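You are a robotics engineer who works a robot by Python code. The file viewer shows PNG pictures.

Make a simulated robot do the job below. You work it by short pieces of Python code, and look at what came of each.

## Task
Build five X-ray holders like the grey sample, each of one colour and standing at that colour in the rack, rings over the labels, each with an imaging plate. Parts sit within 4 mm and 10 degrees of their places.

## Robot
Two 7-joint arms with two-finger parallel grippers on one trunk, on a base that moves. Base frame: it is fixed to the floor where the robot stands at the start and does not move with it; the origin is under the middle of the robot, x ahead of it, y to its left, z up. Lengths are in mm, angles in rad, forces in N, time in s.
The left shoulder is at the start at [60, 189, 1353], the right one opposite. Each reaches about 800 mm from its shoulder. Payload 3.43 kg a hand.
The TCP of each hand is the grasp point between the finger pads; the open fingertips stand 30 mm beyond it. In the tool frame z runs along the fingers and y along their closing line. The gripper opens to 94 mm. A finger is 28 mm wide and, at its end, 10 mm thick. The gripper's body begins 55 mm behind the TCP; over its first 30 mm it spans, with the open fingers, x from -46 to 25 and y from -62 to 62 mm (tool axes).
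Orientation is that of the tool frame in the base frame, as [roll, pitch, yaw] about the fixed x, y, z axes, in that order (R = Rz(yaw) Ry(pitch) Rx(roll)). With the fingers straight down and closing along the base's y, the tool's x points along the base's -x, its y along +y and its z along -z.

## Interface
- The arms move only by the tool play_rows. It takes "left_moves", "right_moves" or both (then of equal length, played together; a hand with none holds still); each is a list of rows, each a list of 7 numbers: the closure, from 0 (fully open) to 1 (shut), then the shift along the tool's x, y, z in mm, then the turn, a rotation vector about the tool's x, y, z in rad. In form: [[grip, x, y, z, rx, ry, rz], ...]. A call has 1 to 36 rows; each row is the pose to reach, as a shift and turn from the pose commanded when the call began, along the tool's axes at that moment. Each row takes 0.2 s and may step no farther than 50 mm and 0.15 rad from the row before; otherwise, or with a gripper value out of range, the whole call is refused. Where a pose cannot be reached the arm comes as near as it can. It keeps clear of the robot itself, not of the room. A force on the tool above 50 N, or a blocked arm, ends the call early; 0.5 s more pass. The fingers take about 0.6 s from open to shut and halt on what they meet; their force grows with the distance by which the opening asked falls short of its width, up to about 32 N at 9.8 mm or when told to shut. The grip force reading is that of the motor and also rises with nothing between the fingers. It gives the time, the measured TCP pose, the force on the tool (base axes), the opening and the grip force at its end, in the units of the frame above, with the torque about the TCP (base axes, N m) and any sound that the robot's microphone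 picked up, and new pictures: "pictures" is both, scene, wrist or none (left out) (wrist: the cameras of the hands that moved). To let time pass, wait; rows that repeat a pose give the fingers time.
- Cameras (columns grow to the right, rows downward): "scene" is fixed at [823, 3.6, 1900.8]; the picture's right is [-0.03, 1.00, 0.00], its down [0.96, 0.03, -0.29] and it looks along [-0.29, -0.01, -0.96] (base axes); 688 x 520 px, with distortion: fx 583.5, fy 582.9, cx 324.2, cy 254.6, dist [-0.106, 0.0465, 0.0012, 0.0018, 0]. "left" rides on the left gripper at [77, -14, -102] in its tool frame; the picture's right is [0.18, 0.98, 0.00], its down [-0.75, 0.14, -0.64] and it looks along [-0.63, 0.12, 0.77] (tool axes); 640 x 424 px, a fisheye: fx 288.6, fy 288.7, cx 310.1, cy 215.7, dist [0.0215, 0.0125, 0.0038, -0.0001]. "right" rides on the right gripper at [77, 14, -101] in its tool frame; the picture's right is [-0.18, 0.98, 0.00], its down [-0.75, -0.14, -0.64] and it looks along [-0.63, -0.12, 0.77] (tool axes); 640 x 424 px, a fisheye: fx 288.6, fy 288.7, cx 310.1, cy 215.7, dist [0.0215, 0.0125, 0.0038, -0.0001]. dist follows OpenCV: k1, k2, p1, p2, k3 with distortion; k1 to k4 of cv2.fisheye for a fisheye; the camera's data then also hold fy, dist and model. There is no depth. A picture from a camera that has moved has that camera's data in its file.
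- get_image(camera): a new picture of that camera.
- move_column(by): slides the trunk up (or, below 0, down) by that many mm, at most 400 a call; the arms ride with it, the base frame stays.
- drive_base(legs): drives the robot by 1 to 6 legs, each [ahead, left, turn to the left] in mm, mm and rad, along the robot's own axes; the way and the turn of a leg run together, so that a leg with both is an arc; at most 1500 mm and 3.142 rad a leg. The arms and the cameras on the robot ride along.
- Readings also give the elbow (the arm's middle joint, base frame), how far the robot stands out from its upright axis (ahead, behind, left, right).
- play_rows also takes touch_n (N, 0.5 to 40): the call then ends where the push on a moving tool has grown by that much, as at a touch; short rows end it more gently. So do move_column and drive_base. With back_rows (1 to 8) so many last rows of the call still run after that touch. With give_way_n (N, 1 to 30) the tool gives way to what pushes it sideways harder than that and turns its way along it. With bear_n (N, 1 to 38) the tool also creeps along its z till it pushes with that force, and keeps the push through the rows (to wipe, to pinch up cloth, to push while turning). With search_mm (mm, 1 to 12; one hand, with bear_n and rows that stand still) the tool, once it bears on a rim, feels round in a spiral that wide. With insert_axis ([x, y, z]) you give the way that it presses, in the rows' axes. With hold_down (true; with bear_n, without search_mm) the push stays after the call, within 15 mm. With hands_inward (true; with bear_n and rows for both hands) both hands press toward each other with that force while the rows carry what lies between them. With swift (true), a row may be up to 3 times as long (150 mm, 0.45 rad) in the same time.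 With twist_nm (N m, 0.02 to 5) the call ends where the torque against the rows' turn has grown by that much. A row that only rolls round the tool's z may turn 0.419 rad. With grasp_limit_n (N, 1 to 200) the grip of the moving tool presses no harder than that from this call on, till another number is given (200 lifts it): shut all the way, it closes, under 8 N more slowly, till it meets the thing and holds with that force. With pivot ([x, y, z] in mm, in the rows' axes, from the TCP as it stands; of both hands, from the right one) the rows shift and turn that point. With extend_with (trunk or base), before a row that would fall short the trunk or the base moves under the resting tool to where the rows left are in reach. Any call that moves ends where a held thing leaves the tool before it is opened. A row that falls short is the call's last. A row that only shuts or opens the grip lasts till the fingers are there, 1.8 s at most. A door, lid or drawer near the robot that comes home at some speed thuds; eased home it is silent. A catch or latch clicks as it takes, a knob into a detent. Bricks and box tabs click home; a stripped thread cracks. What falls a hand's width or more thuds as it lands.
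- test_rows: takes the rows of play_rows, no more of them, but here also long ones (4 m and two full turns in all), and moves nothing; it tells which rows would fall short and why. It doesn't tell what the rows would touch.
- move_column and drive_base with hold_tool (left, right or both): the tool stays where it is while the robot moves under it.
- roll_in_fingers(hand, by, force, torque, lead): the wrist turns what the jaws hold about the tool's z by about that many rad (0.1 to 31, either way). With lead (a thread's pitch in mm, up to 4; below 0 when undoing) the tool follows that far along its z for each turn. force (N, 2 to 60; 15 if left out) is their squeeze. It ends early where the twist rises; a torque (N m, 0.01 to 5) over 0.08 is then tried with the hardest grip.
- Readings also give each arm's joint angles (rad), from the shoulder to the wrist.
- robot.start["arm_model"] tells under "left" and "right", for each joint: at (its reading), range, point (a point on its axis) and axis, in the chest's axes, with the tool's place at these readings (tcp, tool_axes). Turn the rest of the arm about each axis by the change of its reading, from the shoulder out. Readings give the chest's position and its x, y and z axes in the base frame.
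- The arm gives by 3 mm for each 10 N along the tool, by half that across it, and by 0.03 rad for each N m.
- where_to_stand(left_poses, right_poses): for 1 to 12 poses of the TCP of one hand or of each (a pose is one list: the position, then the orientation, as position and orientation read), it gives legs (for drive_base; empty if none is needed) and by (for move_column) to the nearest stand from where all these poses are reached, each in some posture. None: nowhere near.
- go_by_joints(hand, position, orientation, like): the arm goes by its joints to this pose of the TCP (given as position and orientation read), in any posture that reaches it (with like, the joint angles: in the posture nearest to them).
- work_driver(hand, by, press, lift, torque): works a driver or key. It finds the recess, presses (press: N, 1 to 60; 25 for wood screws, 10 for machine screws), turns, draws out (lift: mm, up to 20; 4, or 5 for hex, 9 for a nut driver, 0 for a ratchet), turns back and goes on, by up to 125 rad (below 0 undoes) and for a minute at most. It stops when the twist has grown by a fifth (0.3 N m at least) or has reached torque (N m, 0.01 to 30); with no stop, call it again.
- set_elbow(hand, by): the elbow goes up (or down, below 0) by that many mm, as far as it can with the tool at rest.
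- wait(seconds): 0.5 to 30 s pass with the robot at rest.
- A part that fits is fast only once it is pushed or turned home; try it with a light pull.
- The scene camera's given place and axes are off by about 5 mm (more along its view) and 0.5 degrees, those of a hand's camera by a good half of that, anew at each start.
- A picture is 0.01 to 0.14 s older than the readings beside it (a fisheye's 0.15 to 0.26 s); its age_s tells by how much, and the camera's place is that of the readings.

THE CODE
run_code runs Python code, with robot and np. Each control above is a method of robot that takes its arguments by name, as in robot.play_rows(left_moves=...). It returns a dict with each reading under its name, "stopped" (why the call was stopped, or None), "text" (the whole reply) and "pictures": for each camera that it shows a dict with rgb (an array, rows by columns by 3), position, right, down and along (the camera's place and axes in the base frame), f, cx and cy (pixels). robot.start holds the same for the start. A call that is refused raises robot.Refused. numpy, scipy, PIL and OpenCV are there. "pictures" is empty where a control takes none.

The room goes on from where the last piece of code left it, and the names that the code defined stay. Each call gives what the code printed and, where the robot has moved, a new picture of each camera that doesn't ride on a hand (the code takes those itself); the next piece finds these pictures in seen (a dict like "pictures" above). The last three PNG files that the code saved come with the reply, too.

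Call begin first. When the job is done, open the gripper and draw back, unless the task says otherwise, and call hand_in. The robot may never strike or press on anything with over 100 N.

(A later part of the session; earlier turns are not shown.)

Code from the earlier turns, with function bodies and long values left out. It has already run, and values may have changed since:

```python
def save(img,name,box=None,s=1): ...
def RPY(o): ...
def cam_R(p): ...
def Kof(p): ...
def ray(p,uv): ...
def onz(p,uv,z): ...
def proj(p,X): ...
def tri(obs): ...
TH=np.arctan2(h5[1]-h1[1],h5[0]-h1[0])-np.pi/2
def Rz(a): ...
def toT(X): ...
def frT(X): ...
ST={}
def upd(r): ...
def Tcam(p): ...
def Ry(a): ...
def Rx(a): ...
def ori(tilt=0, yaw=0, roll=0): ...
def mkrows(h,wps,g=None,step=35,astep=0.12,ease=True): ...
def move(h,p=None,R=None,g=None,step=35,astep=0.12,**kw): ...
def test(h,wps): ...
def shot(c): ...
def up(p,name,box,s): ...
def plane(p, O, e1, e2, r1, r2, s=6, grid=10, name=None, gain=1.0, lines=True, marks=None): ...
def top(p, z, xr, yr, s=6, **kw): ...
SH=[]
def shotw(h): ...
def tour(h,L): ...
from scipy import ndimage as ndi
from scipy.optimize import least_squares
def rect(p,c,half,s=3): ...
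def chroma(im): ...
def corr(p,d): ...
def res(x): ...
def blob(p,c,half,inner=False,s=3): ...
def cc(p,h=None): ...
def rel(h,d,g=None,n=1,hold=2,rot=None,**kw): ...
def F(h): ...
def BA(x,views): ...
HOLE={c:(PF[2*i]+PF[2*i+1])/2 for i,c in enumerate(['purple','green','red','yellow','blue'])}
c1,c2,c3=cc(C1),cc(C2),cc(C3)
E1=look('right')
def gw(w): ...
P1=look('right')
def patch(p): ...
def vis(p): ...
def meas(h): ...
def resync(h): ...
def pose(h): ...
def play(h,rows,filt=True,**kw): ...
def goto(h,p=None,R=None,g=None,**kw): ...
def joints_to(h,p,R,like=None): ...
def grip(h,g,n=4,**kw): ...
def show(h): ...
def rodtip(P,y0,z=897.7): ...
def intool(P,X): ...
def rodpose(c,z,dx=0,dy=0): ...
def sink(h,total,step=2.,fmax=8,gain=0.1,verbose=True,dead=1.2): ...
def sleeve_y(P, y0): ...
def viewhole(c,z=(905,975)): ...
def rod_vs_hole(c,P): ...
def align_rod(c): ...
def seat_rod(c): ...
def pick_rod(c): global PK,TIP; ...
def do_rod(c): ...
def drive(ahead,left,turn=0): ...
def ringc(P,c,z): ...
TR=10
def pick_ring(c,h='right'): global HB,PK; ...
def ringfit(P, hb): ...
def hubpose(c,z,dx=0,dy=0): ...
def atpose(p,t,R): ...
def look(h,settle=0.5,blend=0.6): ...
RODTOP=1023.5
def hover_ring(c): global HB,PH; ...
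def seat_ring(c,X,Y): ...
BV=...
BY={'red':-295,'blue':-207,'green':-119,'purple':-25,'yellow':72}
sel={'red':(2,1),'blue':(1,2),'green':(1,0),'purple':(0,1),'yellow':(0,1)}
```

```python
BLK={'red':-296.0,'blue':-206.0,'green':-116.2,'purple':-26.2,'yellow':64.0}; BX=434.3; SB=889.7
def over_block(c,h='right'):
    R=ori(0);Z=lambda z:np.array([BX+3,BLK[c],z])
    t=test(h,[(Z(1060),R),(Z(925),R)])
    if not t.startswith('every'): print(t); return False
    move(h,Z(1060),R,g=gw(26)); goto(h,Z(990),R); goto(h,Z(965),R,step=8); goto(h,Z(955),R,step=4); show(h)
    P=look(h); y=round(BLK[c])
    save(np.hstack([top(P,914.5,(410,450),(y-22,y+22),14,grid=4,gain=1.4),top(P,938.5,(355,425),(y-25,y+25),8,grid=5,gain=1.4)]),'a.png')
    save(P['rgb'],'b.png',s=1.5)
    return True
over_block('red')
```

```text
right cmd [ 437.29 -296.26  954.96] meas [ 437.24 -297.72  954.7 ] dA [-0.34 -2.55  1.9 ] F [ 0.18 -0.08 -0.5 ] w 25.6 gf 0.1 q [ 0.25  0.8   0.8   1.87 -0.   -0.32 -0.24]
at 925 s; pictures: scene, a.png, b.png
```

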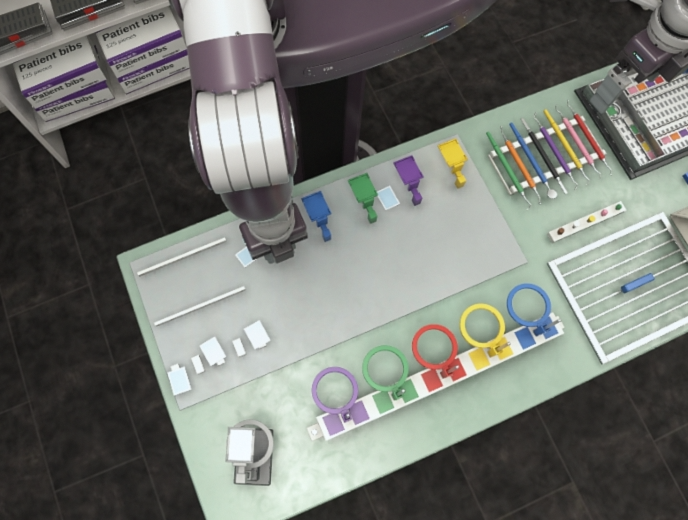

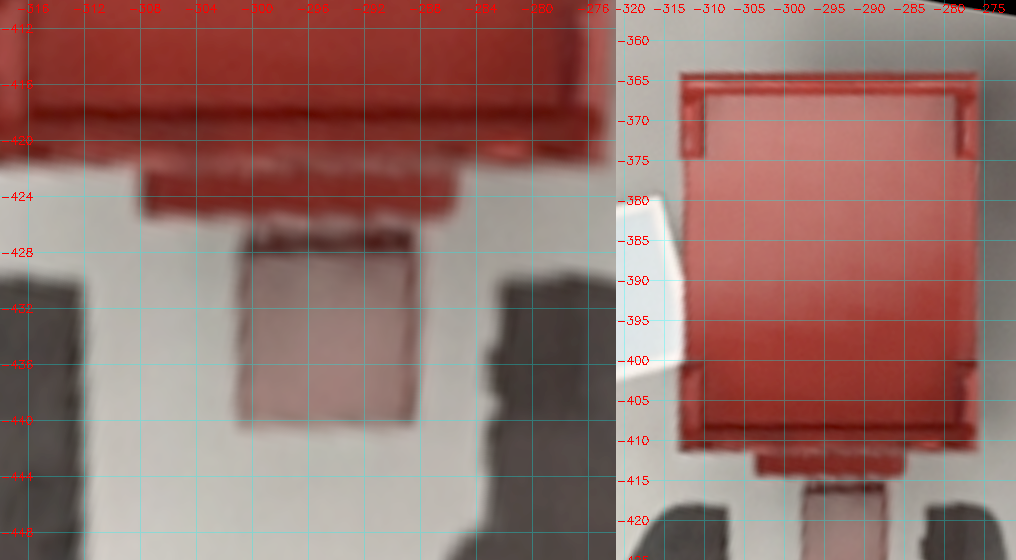

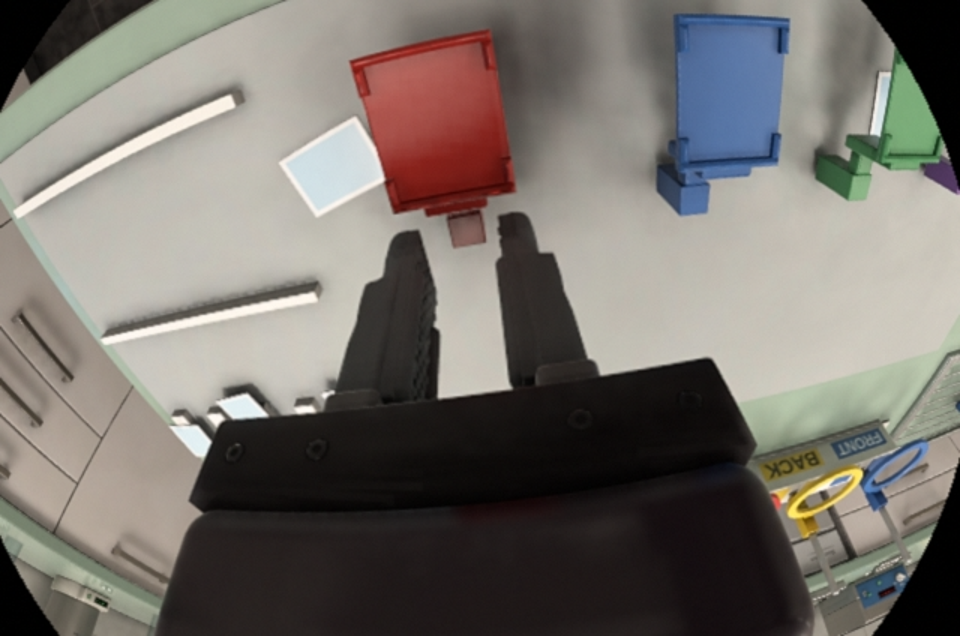

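```python
def edge_fit(P,O,ex,ey,hx,hy,win=3.5,gap=None,s=8):
    # fit a rectangle's outer edges round O; returns dx,dy,yaw(deg),2hx,2hy
    M=win+2; im=plane(P,O,ex,-np.asarray(ey,float),(-hx-M,hx+M),(-hy-M,hy+M),s,grid=0).astype(np.float32)
    sm=im.sum(2,keepdims=True)+30; f=np.concatenate([im/sm*600,np.log(sm)*25],2)
    rr=np.arange(-win,win,.1);pts=[]
    def prof(xs,ys):
        v=np.stack([ndi.map_coordinates(f[...,k],[(ys+hy+M)*s,(xs+hx+M)*s],order=1) for k in range(4)],1)
        g=np.linalg.norm(np.gradient(ndi.gaussian_filter1d(v,3,axis=0),axis=0),axis=1)
        pk=[i for i in range(3,len(g)-3) if g[i]>=g[i-1] and g[i]>=g[i+1] and g[i]>0.6*g.max()]
        return rr[pk[-1]] if pk else None
    for sg in(-1,1):
        for t in np.arange(-hy+3,hy-2.9,1.):
            if sg==1 and gap and abs(t)<gap: continue
            r=prof(sg*(hx+rr),t+0*rr)
            if r is not None: pts.append((0,sg,sg*(hx+r),t))
        for t in np.arange(-hx+3,hx-2.9,1.):
            r=prof(t+0*rr,sg*(hy+rr))
            if r is not None: pts.append((1,sg,t,sg*(hy+r)))
    pts=np.array(pts)
    def res(x):
        c,s_=np.cos(x[2]),np.sin(x[2]);u=(pts[:,2]-x[0])*c+(pts[:,3]-x[1])*s_;v=-(pts[:,2]-x[0])*s_+(pts[:,3]-x[1])*c
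        return np.where(pts[:,0]==0,pts[:,1]*u-x[3],pts[:,1]*v-x[4])
    so=least_squares(res,[0,0,0,hx,hy],loss='cauchy',f_scale=.3);x=so.x
    return np.array([x[0],x[1],np.degrees(x[2]),2*x[3],2*x[4],np.median(abs(so.fun))])
EX,EY,EZ=np.eye(3)
def tray(P,c): return edge_fit(P,c,EX,EY,23.6,18.5,gap=12.5)
def rise(h,total,step=2.,gain=0.1,dead=1.2,fmin=-12):
    done=0
    while done<total-1e-6:
        f=F(h); lat=np.where(abs(f[:2])>dead,np.clip(f[:2]*gain,-.6,.6),0); s=min(step,total-done)
        r=rel(h,(lat[0],lat[1],s),hold=3,filt=False); done+=s
        if r['stopped'] or F(h)[2]<fmin: show(h); return False
        if np.linalg.norm(F(h))>3: print(done,F(h))
    return True
def grab_block(c,h='right'):
    global SK,PK,TRY
    P=look(h); x=tray(P,(BX-46.6,BLK[c],938.5)); print('tray',x)
    if abs(x[0])>3 or abs(x[1])>3.4 or abs(x[2])>3: return False
    d=np.array([BX+x[0]+3,BLK[c]+x[1]-0.2,0])-P['tcp']; d[2]=0; print(d)
    p,R=pose(h); play(h,mkrows(h,[(p+d+[0,0,-15],R)],step=4),filt=False)
    p,R=pose(h); play(h,mkrows(h,[((p[0],p[1],925),R)],step=4),filt=False); upd(robot.wait(seconds=.5)); show(h)
    if np.linalg.norm(F(h))>4: return False
    grip(h,1,5,filt=False); show(h)
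    for i in range(4):
        f=F(h)
        if abs(f[1])<1.5: break
        rel(h,(0,np.clip(f[1]*.1,-.6,.6),0),hold=3,filt=False); print(F(h))
    PK=look(h)
    if not rise(h,30,3): return False
    p,R=pose(h); move(h,p+[0,0,50],R,step=15)
    P=look(h); TRY=intool(PK,(BX-46.6+x[0],BLK[c]+x[1],938.5)); 
    x2=edge_fit(P,P['tcp']+P['R']@TRY,-P['R'][:,0],P['R'][:,1],23.6,18.5,gap=12.5); print('in hand',x2)
    TRY=TRY+np.array([-x2[0],x2[1],0]); SK=TRY+np.array([-46.6,0,938.5-SB]); print('TRY',TRY,'SK',SK)
    save(np.hstack([PK['rgb'][:260,180:440],P['rgb'][:260,180:440]]),'b.png',s=2.5)
    return 11<ST[h+'_gripper_width']<14
print(grab_block('red'))
S=look('scene'); save(S['rgb'],'a.png',(230,190,350,290),7)
```

```text
tray [-0.05  1.72 -0.2  46.9  36.83  0.11]
[0.05 1.71 0.  ]
right cmd [ 437.34 -294.54  925.  ] meas [ 436.97 -295.18  925.5 ] dA [-0.53 -1.55  0.9 ] F [-0.08 -0.41  0.1 ] w 25.6 gf 0.0 q [ 0.24  0.9   0.81  1.77 -0.   -0.35 -0.23]
right cmd [ 437.34 -294.54  925.  ] meas [ 437.01 -295.09  925.8 ] dA [-2.53 -1.55  0.9 ] F [-0.45 -2.43  0.1 ] w 12.6 gf 31.6 q [ 0.24  0.9   0.81  1.77  0.   -0.34 -0.23]
[ 1.36 -0.4  -0.2 ]
in hand [ 1.2  -0.05  0.14 47.28 36.51  0.11]
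TRY [ 48.42   0.49 -13.27] SK [ 1.82  0.49 35.53]
True
at 943 s; pictures: scene, b.png, a.png
```

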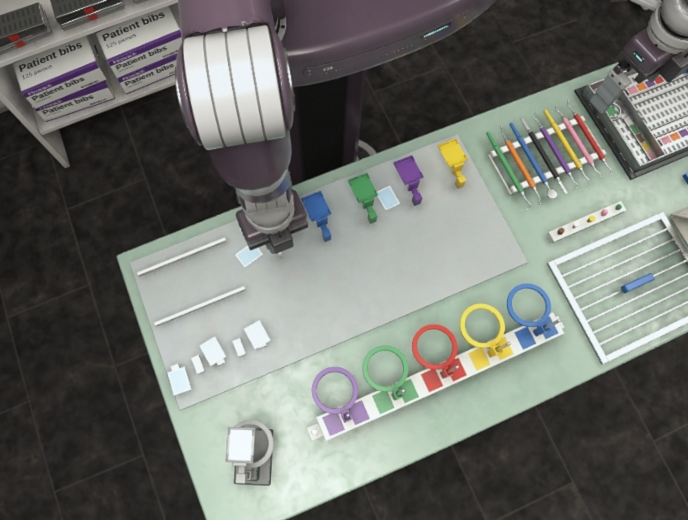

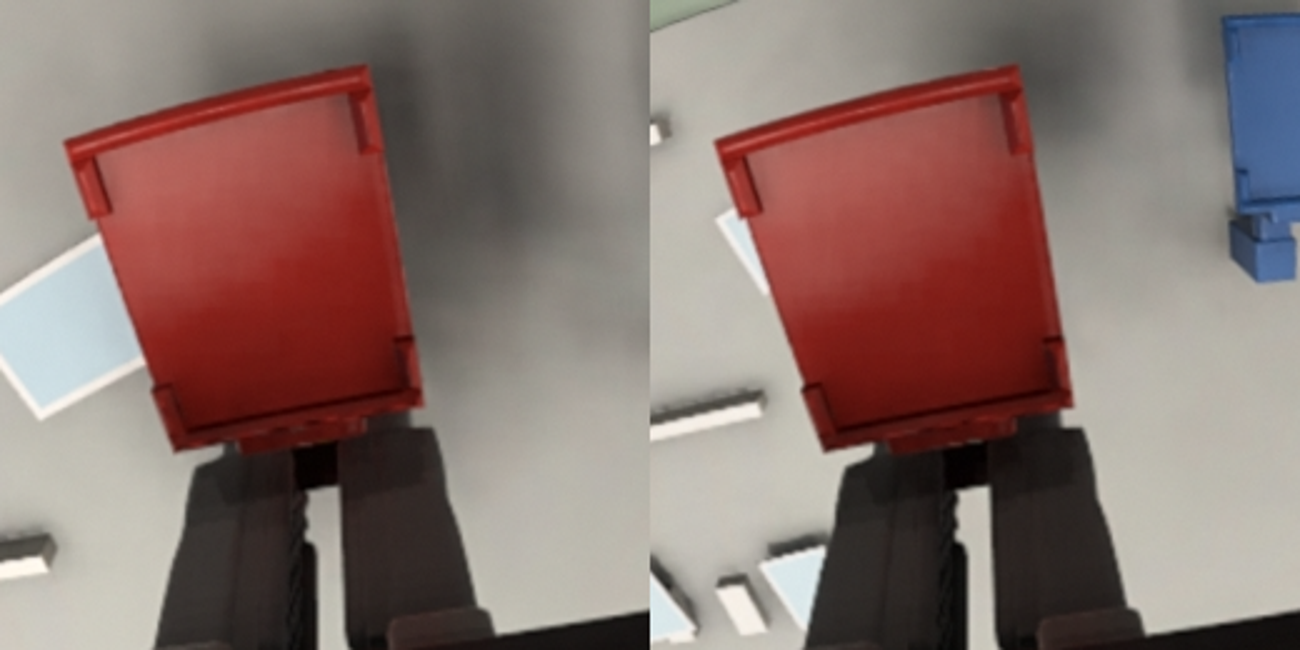

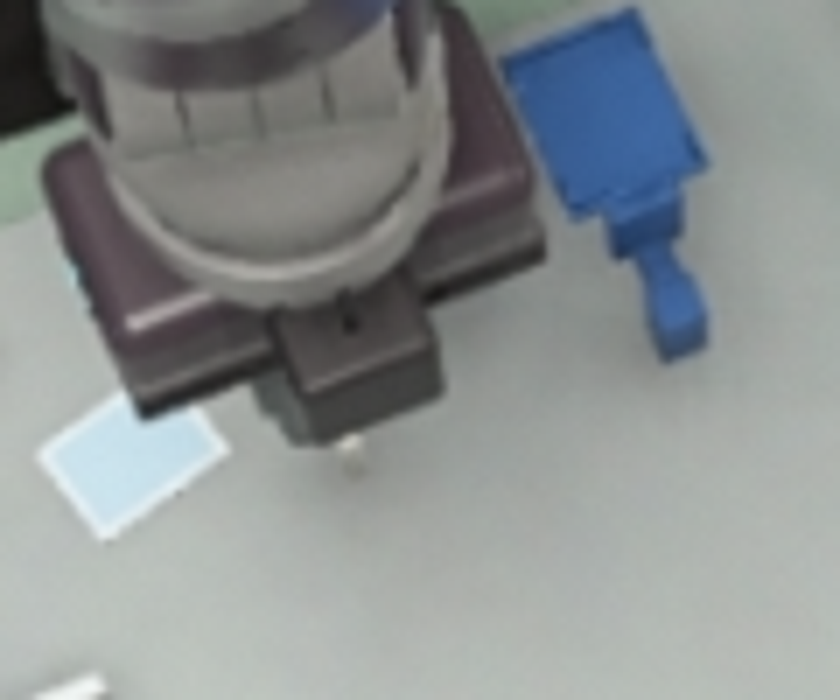

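```python
def skpose(c,z,dx=0,dy=0):
    R=ori(0); return np.array([HOLE[c][0]+dx,HOLE[c][1]+dy,z])-R@SK,R
move('right',(500,-250,1110),ori(0))
drive(60,0)
def hover_block(c):
    global PH
    wp=[((640,HOLE[c][1]-45,1110),ori(0)),skpose(c,RODTOP+25,dy=-45),skpose(c,RODTOP+25),skpose(c,998)]
    t=test('right',wp)
    if not t.startswith('every'): print(t); return False
    move('right',*wp[0]); goto('right',*skpose(c,RODTOP+45,dy=-45)); goto('right',*skpose(c,RODTOP+35,dy=-45),step=4); goto('right',*wp[1],step=4); show('right')
    PH=look('right'); H=HOLE[c]; print('socket at',PH['tcp']+PH['R']@SK,H)
    top(PH,RODTOP,(725,755),(H[1]-15,H[1]+15),20,grid=2,name='a.png'); save(PH['rgb'],'b.png',s=1.5)
    return True
hover_block('red')
```

```text
base [219.57 -55.3 ] 0.013642305594550541
right cmd [ 740.94 -170.64 1084.14] meas [ 741.63 -169.91 1084.8 ] dA [ 1.36  4.25 -0.65] F [0.8 0.3 0.3] w 12.5 gf 32.2 q [-0.15  0.88  0.27  1.38  0.01  0.62  0.15]
socket at [ 739.36 -169.59 1048.94] [ 738.99 -125.27  920.58]
at 955 s; pictures: scene, a.png, b.png
```

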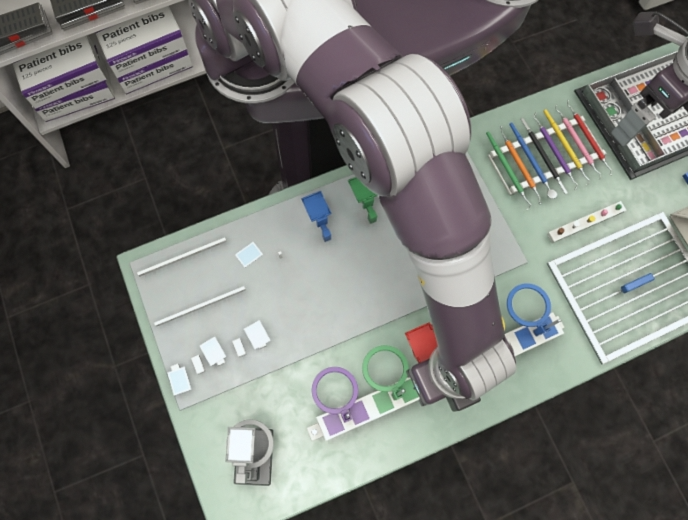

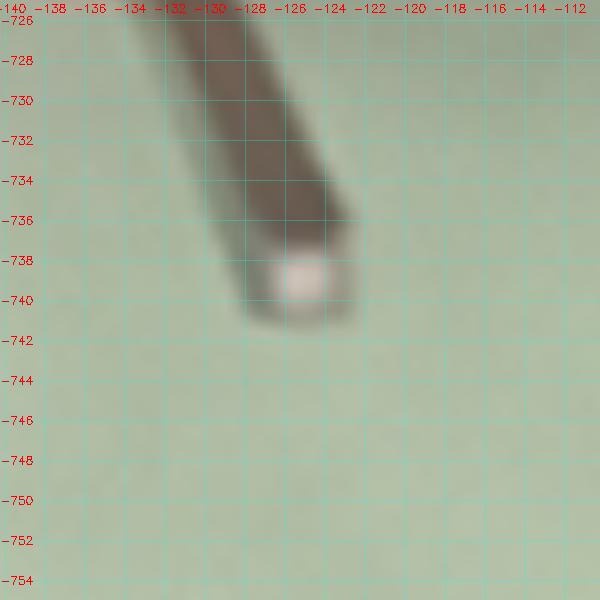

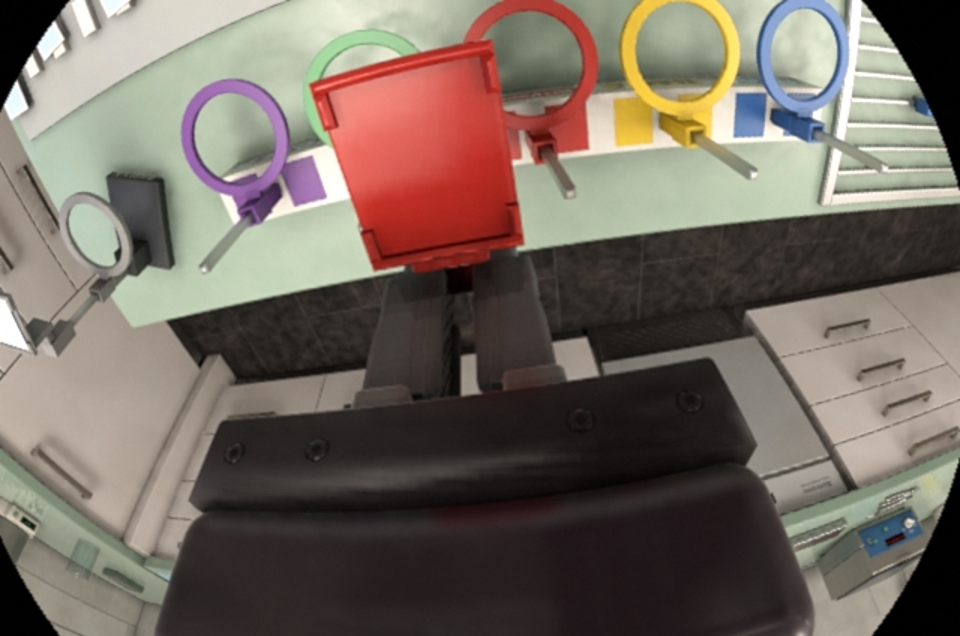

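```python
def align_block(X,Y,z):
    sk=PH['tcp']+PH['R']@SK; p,R=pose('right'); d=np.array([X-sk[0],Y-sk[1],0]); print('shift',d)
    play('right',mkrows('right',[(p+d,R),(p+d+[0,0,z-sk[2]],R)],step=8),filt=False)
align_block(738.3,-125.2,RODTOP+5); show('right')
wp=[((600,200,1150),ori(15,-30)),((720,20,1075),ori(42,-75))]
t=test('left',wp);print(t)
if t.startswith('every'):
    move('left',*wp[0]); goto('left',*wp[1]); show('left')
    Q1=look('left'); save(Q1['rgb'],'b.png',s=1.5); H=HOLE['red']
    plane(Q1,(0,H[1],0),(1,0,0),(0,0,1),(660,770),(1000,1090),10,grid=5,name='a.png',gain=1.2); show('right')
```

```text
shift [-1.06 44.39  0.  ]
right cmd [ 739.87 -126.25 1063.7 ] meas [ 739.76 -125.85 1064.3 ] dA [ 0.17  4.25 -0.65] F [-0.42 -0.69 -0.2 ] w 12.5 gf 31.9 q [-0.24  0.95  0.27  1.32  0.01  0.61  0.25]
every row is in reach
left cmd [ 720.06   20.28 1074.78] meas [ 720.25   21.13 1074.1 ] dA [ 0.98 -0.65  3.08] F [ 0.26 -1.11 -0.1 ] w 94.0 gf 0.0 q [ 0.04  0.51  1.22  0.83  1.16  0.79 -2.3 ]
right cmd [ 739.87 -126.25 1063.7 ] meas [ 739.87 -126.34 1063.7 ] dA [ 1.36  4.25 -0.65] F [ 0.16  0.59 -0.7 ] w 12.5 gf 31.9 q [-0.24  0.95  0.27  1.32  0.01  0.61  0.25]
at 965 s; pictures: scene, b.png, a.png
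```

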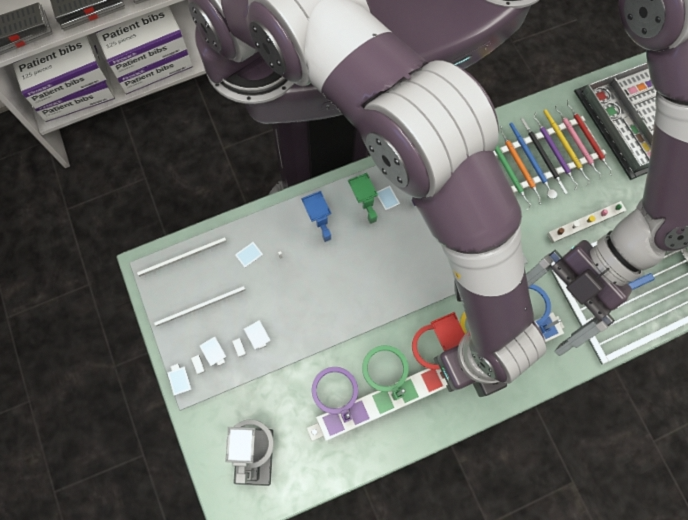

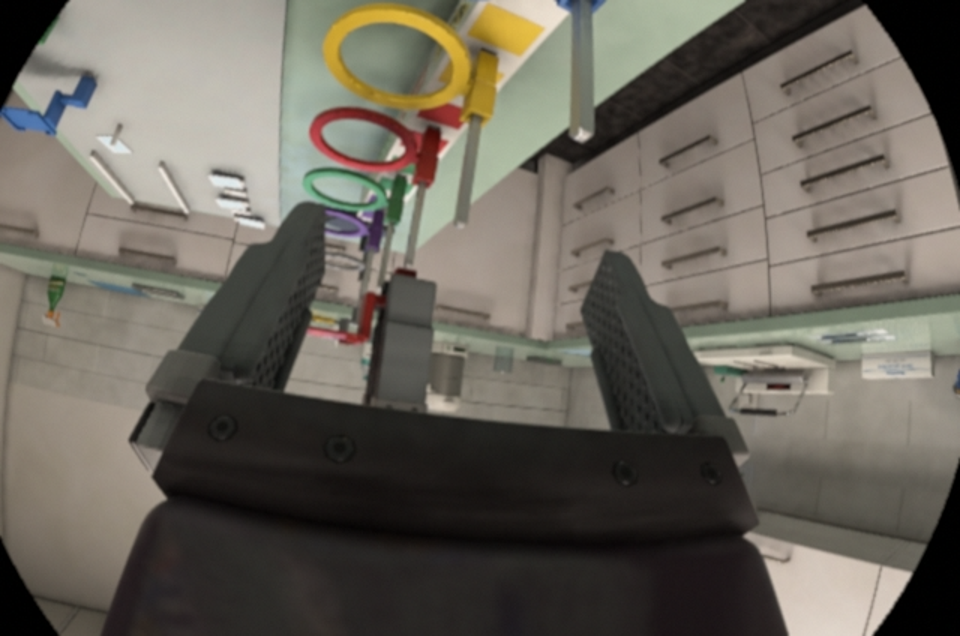

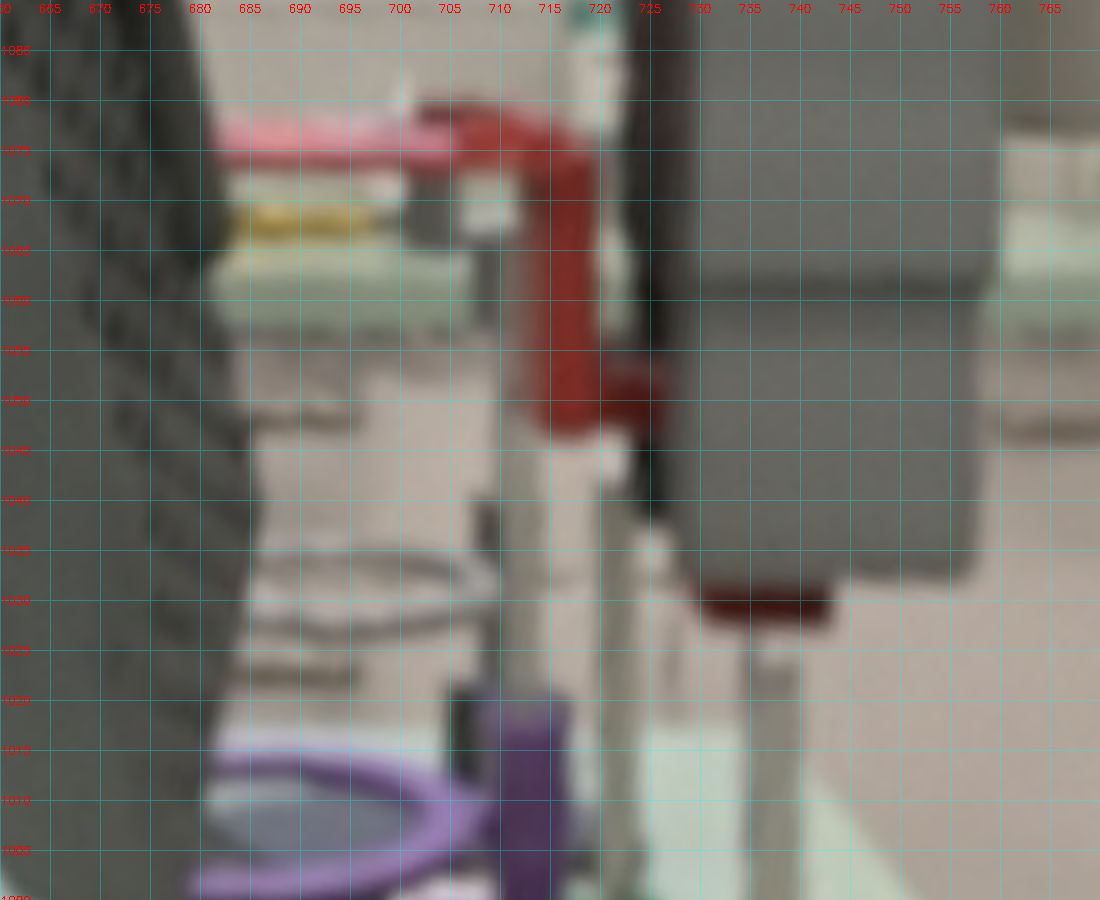

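```python
rel('right',(1.0,0,0),filt=False)
ok=sink('right',32,1.,fmax=6)
Q1=look('left'); plane(Q1,(0,H[1],0),(1,0,0),(0,0,1),(660,770),(980,1070),10,grid=5,name='a.png',gain=1.2);
```

```text
1.0 [ 740.87 -126.25 1062.7 ] [ 741.37 -125.71 1062.1 ] [0.48 0.33 0.  ] [ 0.02 -0.04 -0.01]
2.0 [ 740.87 -126.25 1061.7 ] [ 740.25 -125.74 1062.7 ] [-0.73  0.33 -0.8 ] [0.04 0.01 0.01]
3.0 [ 740.87 -126.25 1060.7 ] [ 741.31 -125.35 1061.9 ] [-0.05  0.13  0.2 ] [-0.01 -0.    0.  ]
4.0 [ 740.87 -126.25 1059.7 ] [ 739.3  -126.63 1060.7 ] [-0.09  0.04  0.  ] [-0.02 -0.01  0.  ]
5.0 [ 740.87 -126.25 1058.7 ] [ 740.03 -127.18 1058.7 ] [ 0.55 -0.47  0.5 ] [-0.02  0.01  0.01]
6.0 [ 740.87 -126.25 1057.7 ] [ 740.02 -126.74 1057.4 ] [ 1.37 -0.85  0.7 ] [ 0.01 -0.   -0.01]
7.0 [ 741.01 -126.25 1056.7 ] [ 740.92 -126.93 1056.4 ] [-0.35 -0.28 -0.1 ] [ 0.   -0.02 -0.01]
8.0 [ 741.01 -126.25 1055.7 ] [ 740.02 -124.32 1056.1 ] [ 0.64  0.92 -0.3 ] [ 0.01 -0.   -0.02]
9.0 [ 741.01 -126.25 1054.7 ] [ 741.04 -125.22 1055.1 ] [-0.08 -0.18  0.  ] [-0.01 -0.02  0.01]
10.0 [ 741.01 -126.25 1053.7 ] [ 741.16 -126.16 1052.7 ] [ 0.22  0.23 -0.5 ] [-0.04  0.01  0.02]
11.0 [ 741.01 -126.25 1052.7 ] [ 741.53 -126.55 1051.9 ] [ 0.37  0.82 -0.3 ] [ 0.02 -0.01 -0.02]
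12.0 [ 741.01 -126.25 1051.7 ] [ 740.32 -126.32 1051.3 ] [-0.65 -0.47 -0.5 ] [-0.04 -0.01 -0.01]
13.0 [ 741.01 -126.25 1050.7 ] [ 741.29 -126.11 1049.6 ] [ 0.69 -0.65  0.1 ] [-0.    0.01 -0.01]
14.0 [ 741.01 -126.25 1049.7 ] [ 742.36 -125.94 1049.6 ] [-0.01  0.22 -0.1 ] [-0.02 -0.01  0.02]
15.0 [ 741.01 -126.25 1048.7 ] [ 740.57 -125.78 1048.4 ] [ 0.31  0.19 -0.4 ] [-0.02 -0.04 -0.04]
16.0 [ 741.01 -126.25 1047.7 ] [ 741.21 -126.29 1047.7 ] [ 0.15 -0.4  -0.2 ] [0.04 0.01 0.01]
17.0 [ 741.01 -126.25 1046.7 ] [ 742.14 -125.95 1046.7 ] [ 0.08  0.41 -0.4 ] [-0.02  0.01  0.01]
18.0 [ 741.01 -126.25 1045.7 ] [ 739.58 -126.98 1045.  ] [ 0.55 -0.25 -0.5 ] [ 0.   -0.01 -0.04]
19.0 [ 741.01 -126.25 1044.7 ] [ 740.09 -125.12 1044.2 ] [ 0.93  0.35 -0.5 ] [0.02 0.   0.02]
20.0 [ 741.01 -126.25 1043.7 ] [ 741.99 -125.55 1042.9 ] [ 0.05 -0.13  0.9 ] [ 0.02 -0.03  0.02]
21.0 [ 741.01 -126.25 1042.7 ] [ 740.07 -126.87 1042.2 ] [ 0.64 -0.29  0.  ] [-0.01 -0.02 -0.02]
22.0 [ 741.01 -126.25 1041.7 ] [ 740.62 -126.13 1041.8 ] [-0.06  0.36  0.  ] [ 0.01 -0.   -0.02]
23.0 [ 741.01 -126.25 1040.7 ] [ 740.2  -125.61 1040.7 ] [-0.54  0.03  0.2 ] [ 0.03 -0.   -0.01]
24.0 [ 741.01 -126.25 1039.7 ] [ 741.97 -126.31 1039.7 ] [-0.15  0.4   0.6 ] [-0.03 -0.01  0.02]
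25.0 [ 741.01 -126.25 1038.7 ] [ 740.57 -127.21 1039.7 ] [-0.48 -0.33  2.  ] [-0.05  0.02  0.  ]
26.0 [ 741.01 -126.25 1037.7 ] [ 740.61 -127.12 1039.6 ] [-0.69  0.42  5.2 ] [-0.   -0.03  0.03]
27.0 [ 741.01 -126.25 1036.7 ] [ 741.48 -124.99 1039.7 ] [-0.67 -0.02  8.  ] [-0.05  0.04  0.01]
at 990 s; pictures: scene, a.png
```

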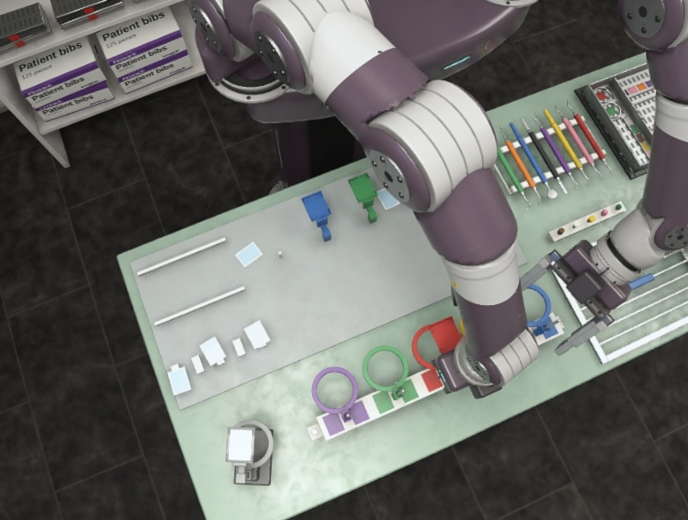

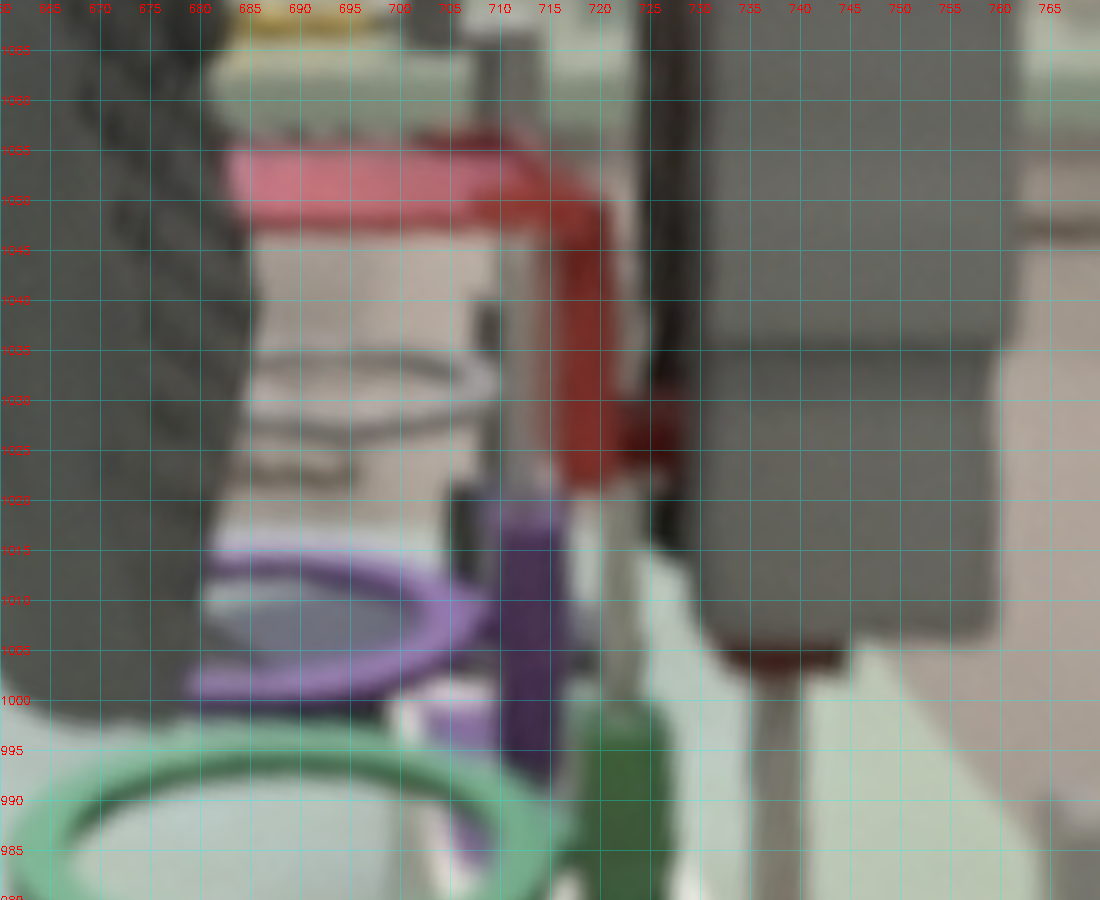

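```python
def leave_block():
    rel('right',(0,0,2),filt=False); grip('right',gw(28),4)
    p,R=pose('right'); play('right',mkrows('right',[(p+[2,0,10],R)],step=4),filt=False); move('right',(p[0]+2,p[1],1115),R,step=15)
leave_block()
Q1=look('left'); plane(Q1,(0,H[1],0),(1,0,0),(0,0,1),(660,770),(930,1070),7,grid=5,name='c.png',gain=1.2)
move('left',(620,200,1160),ori(15,-30)); move('left',(500,270,1190),ori(0,10))
def fetch_block(c):
    move('right',(600,pose('right')[0][1],1125),ori(0)); 
    return over_block(c) and grab_block(c)
def lift_block():
    p,R=pose('right'); move('right',(p[0]+60,p[1],1115),ori(0))
c='purple'
if fetch_block(c): lift_block(); hover_block(c)
```

```text
right hand would fall short: row 1, 2 (row 1: the arm would meet the robot's body; short by 60.0 mm and 0.0 rad; another posture of the arm reaches the last pose; with extend_with the robot looks for a place from which the rows are in reach)
at 1003 s; pictures: scene, c.png
```

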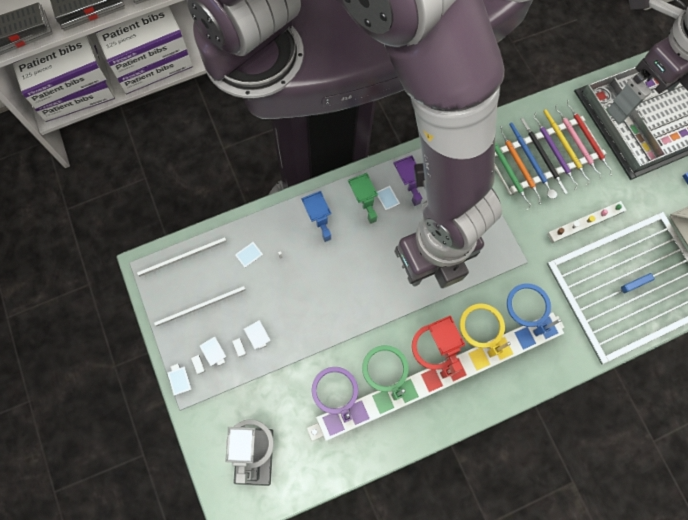

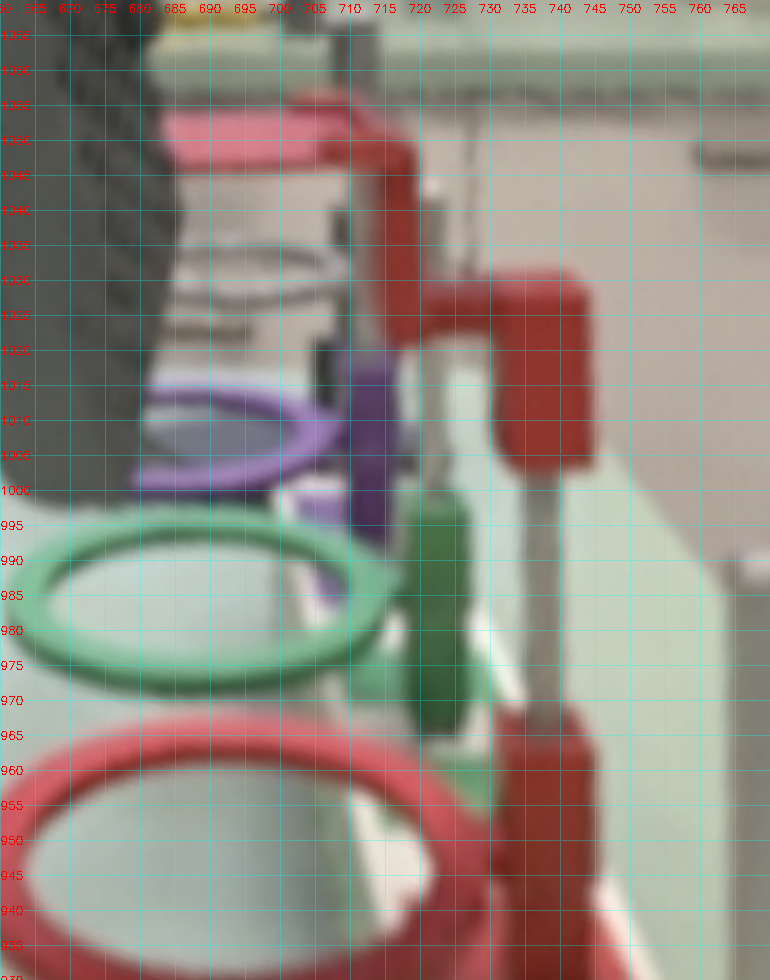

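```python
def base():
    x=ST['robot x, y, heading']; return toT([x[0],x[1],0])[:2],x[2]-TH
def stand(X,Y):
    b,a=base(); d=Rz(-a)[:2,:2]@(np.array([X,Y])-b)
    if np.linalg.norm(d)>12: drive(float(d[0]),float(d[1]))
def tuck():
    b,a=base(); move('right',(b[0]+340,b[1]-170,1125),ori(0))
def fetch_block(c):
    p,R=pose('right'); move('right',(min(p[0],620),p[1],1125),ori(0)); tuck()
    stand(130,float(np.clip(BLK[c]+60,-100,60)))
    return over_block(c) and grab_block(c)
def bring_block(c):
    lift_block(); tuck(); stand(220,float(np.clip(HOLE[c][1]+90,-110,60))); return hover_block(c)
c='purple'
if fetch_block(c): bring_block(c)
```

```text
base [127.    33.03] 0.013642305594550541
right cmd [437.42 -26.19 954.84] meas [438.12 -26.15 953.9 ] dA [ 4.75 -1.7  -0.65] F [ 0.42 -0.52  0.5 ] w 26.5 gf 0.0 q [-0.46  0.86  0.72  1.7  -0.02 -0.15  0.5 ]
tray [ 0.17  1.75 -0.13 46.95 36.73  0.1 ]
[-0.16  1.27  0.  ]
right cmd [437.26 -24.92 925.  ] meas [436.05 -25.64 924.7 ] dA [ 4.75 -1.7  -0.65] F [-0.57 -0.29  0.5 ] w 26.5 gf 0.1 q [-0.47  0.97  0.73  1.61 -0.02 -0.17  0.5 ]
right cmd [437.26 -24.92 925.  ] meas [435.83 -25.87 925.  ] dA [-1.43 -2.7   1.35] F [ 0.94 -3.73  0.6 ] w 12.3 gf 32.5 q [-0.48  0.97  0.73  1.61  0.01 -0.16  0.48]
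[-0.77  0.24  0.8 ]
in hand [ 1.2   0.11 -0.57 47.22 36.57  0.09]
TRY [ 47.86   0.88 -13.56] SK [ 1.26  0.88 35.24]
base [ 218.69 -110.19] 0.015642305594550543
right cmd [ 740.43 -346.7  1083.74] meas [ 740.35 -346.53 1083.3 ] dA [-0.59 -1.    1.23] F [ 0.53  0.2  -0.9 ] w 12.3 gf 32.4 q [ 0.12  0.87  0.33  1.38  0.    0.56 -0.11]
socket at [ 739.45 -345.78 1048.43] [ 739.16 -300.82  920.64]
at 1047 s; pictures: scene, a.png, b.png
```

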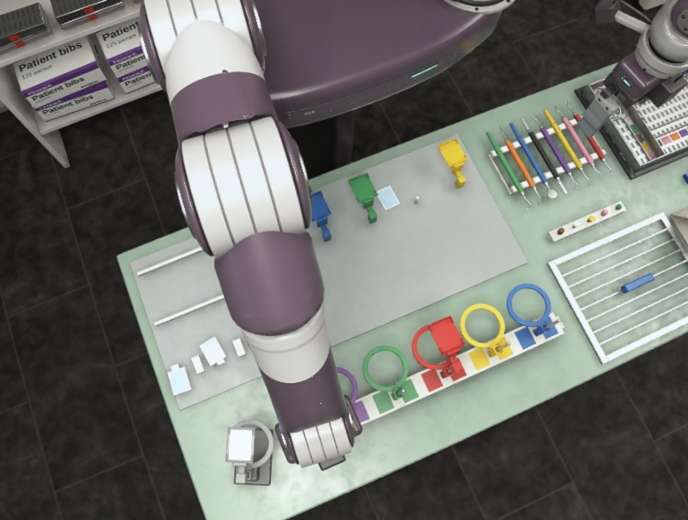

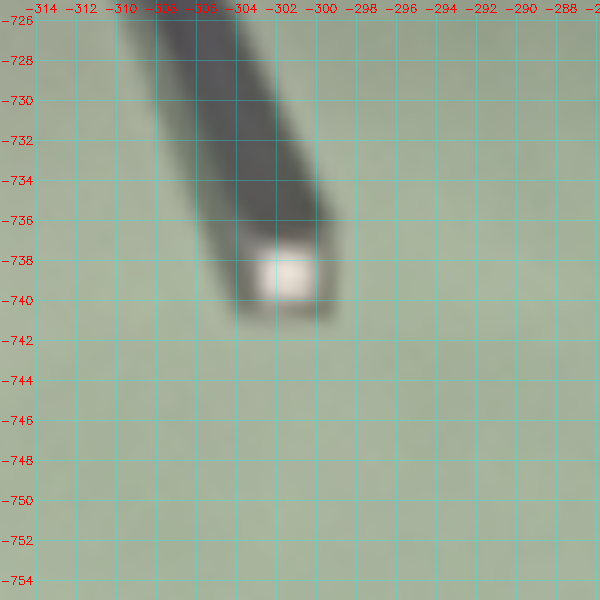

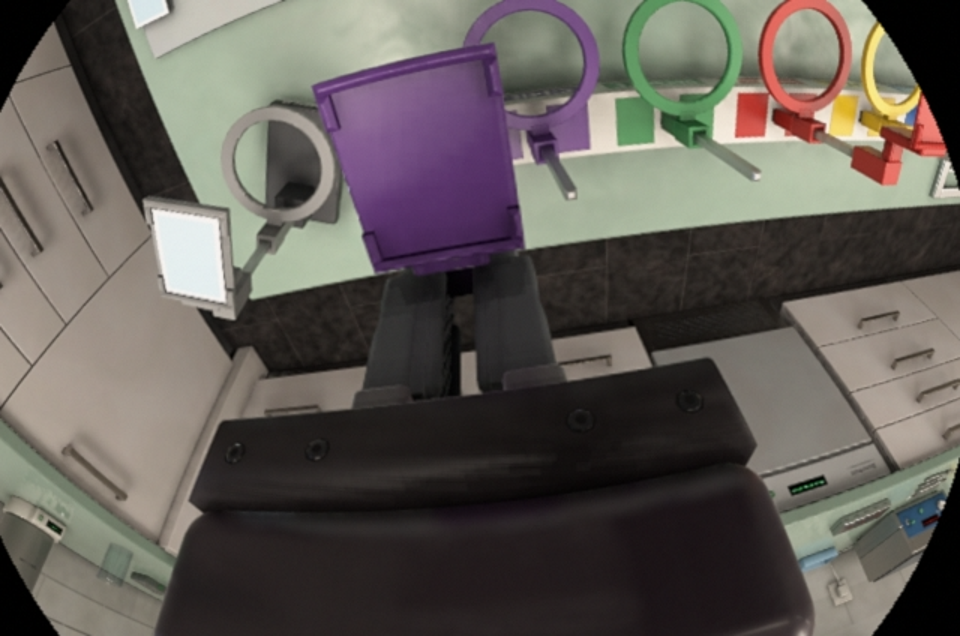

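```python
def seat_block(X,Y):
    SK[1]=0.45
    align_block(X+0.4,Y,RODTOP+4)
    ok=sink('right',12,1.,fmax=4,verbose=False); show('right')
    if not ok: return False
    ok=sink('right',8,2.,fmax=4,verbose=False)
    if ok: sink('right',10,1.,fmax=5,verbose=False)
    show('right')
    m,M=meas('right'); z=(m+M@SK)[2]; print('socket bottom',z)
    if z>1006.5: return False
    leave_block(); return True
if seat_block(738.7,-301.6):
    c='green'
    if fetch_block(c): bring_block(c)
```

```text
shift [-0.35 44.61  0.  ]
right cmd [ 740.08 -302.08 1050.81] meas [ 740.12 -302.02 1051.3 ] dA [-0.59 -1.    1.23] F [-0.41  0.3   0.4 ] w 12.3 gf 32.2 q [ 0.02  0.94  0.35  1.34  0.    0.51 -0.01]
right cmd [ 740.08 -302.08 1036.81] meas [ 741.01 -301.76 1038.9 ] dA [-0.59 -2.    2.23] F [-0.86  0.28  6.6 ] w 12.3 gf 32.2 q [ 0.02  0.98  0.35  1.31  0.    0.5  -0.01]
socket bottom 1003.6571531304849
base [131.9  -56.38] 0.009642305594550538
right cmd [ 437.3 -116.2  955. ] meas [ 438.5  -115.37  955.3 ] dA [ 0.59 -5.   -1.76] F [-1.2  -0.22  0.5 ] w 26.2 gf 0.0 q [-0.47  0.46  1.31  1.31 -0.02  0.06  0.5 ]
tray [-0.31  1.83 -0.12 47.19 37.01  0.07]
[-0.55  1.38  0.  ]
right cmd [ 436.75 -114.82  925.  ] meas [ 437.29 -112.72  924.8 ] dA [ 0.59 -5.   -1.76] F [0.25 0.55 0.  ] w 26.2 gf 0.1 q [-0.48  0.53  1.38  1.17 -0.02  0.06  0.51]
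right cmd [ 436.75 -114.82  925.  ] meas [ 435.96 -114.43  924.5 ] dA [-0.6  -4.   -1.77] F [-0.2  -3.09  1.2 ] w 12.4 gf 31.6 q [-0.48  0.53  1.38  1.16 -0.03  0.07  0.52]
[-1.44  0.22 -0.2 ]
in hand [ 0.62  0.24 -0.43 47.07 36.76  0.1 ]
TRY [ 48.65   0.76 -13.49] SK [ 2.05  0.76 35.31]
base [ 226.73 -108.48] 0.007642305594550536
right cmd [ 741.22 -258.79 1083.81] meas [ 740.16 -258.83 1083.6 ] dA [ 0.6   2.   -2.77] F [-0.41 -1.13 -0.6 ] w 12.4 gf 32.4 q [-0.08  0.63  0.77  1.02  0.    0.72  0.09]
socket at [ 738.79 -257.7  1048.57] [ 739.17 -213.03  920.6 ]
at 1120 s; pictures: scene, a.png, b.png
```

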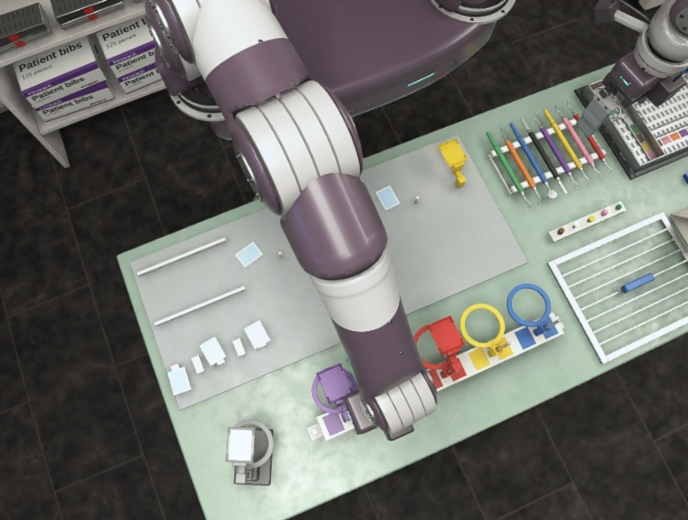

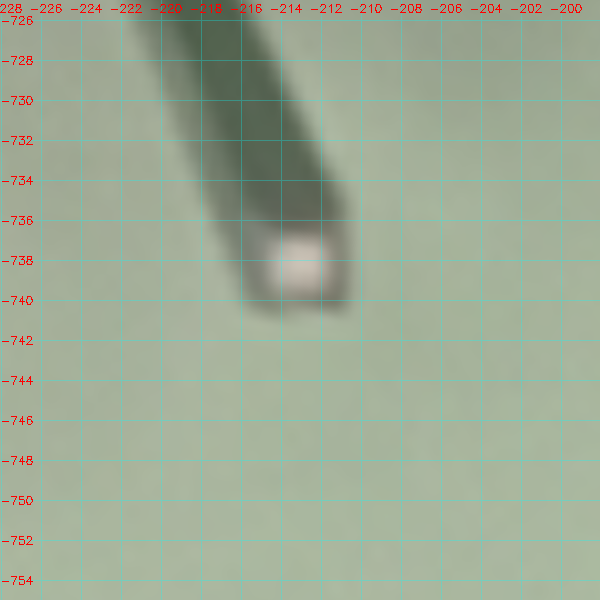

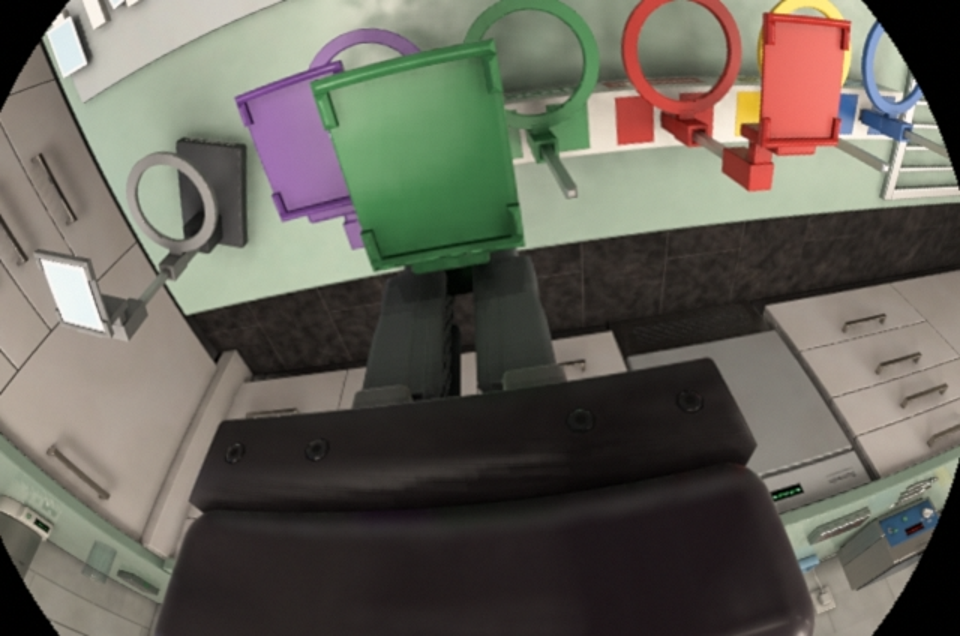

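```python
if seat_block(738.2,-213.2):
    c='yellow'
    if fetch_block(c): bring_block(c)
```

```text
shift [-0.19 44.81  0.  ]
right cmd [ 741.03 -213.98 1050.74] meas [ 741.83 -212.32 1051.4 ] dA [ 0.6   2.   -2.77] F [-0.32  0.26 -0.8 ] w 12.4 gf 31.9 q [-0.17  0.74  0.75  0.96  0.    0.69  0.18]
right cmd [ 741.03 -213.98 1035.74] meas [ 742.69 -212.61 1039.3 ] dA [ 0.6   2.   -2.77] F [-0.16 -0.59  6.  ] w 12.4 gf 31.8 q [-0.17  0.78  0.75  0.94  0.    0.67  0.18]
socket bottom 1003.9894542300491
base [122.13  55.59] 0.005642305594550534
right cmd [437.47  64.09 954.84] meas [438.45  64.61 953.9 ] dA [ 1.35 -1.7   1.05] F [ 0.08  0.18 -0.3 ] w 26.3 gf 0.1 q [-0.65  0.6   1.11  1.27  0.    0.15  0.65]
tray [ 0.29  1.29 -0.14 47.13 37.02  0.09]
[-0.29  0.7   0.  ]
right cmd [437.18  64.79 925.  ] meas [436.12  64.8  925.6 ] dA [ 1.35 -1.7   1.05] F [-0.28 -0.86 -0.1 ] w 26.3 gf 0.0 q [-0.65  0.72  1.11  1.19  0.    0.12  0.66]
right cmd [437.18  64.79 925.  ] meas [436.28  64.18 925.6 ] dA [-0.83  0.3   1.05] F [ 1.35 -1.38  1.6 ] w 12.2 gf 32.6 q [-0.65  0.72  1.11  1.19 -0.    0.12  0.66]
in hand [ 0.03 -0.12  0.18 47.06 36.55  0.08]
TRY [ 49.22   0.43 -13.52] SK [ 2.62  0.43 35.28]
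base [217.91  57.59] 0.009642305594550538
right cmd [ 741.88  -82.85 1083.78] meas [ 740.84  -84.02 1083.5 ] dA [ 2.59 -2.    1.24] F [0.03 0.54 0.4 ] w 12.2 gf 31.7 q [-0.1   0.63  0.71  1.1   0.    0.69  0.1 ]
socket at [ 739.03  -82.78 1048.27] [739.26 -37.41 920.31]
at 1195 s; pictures: scene, a.png, b.png
```

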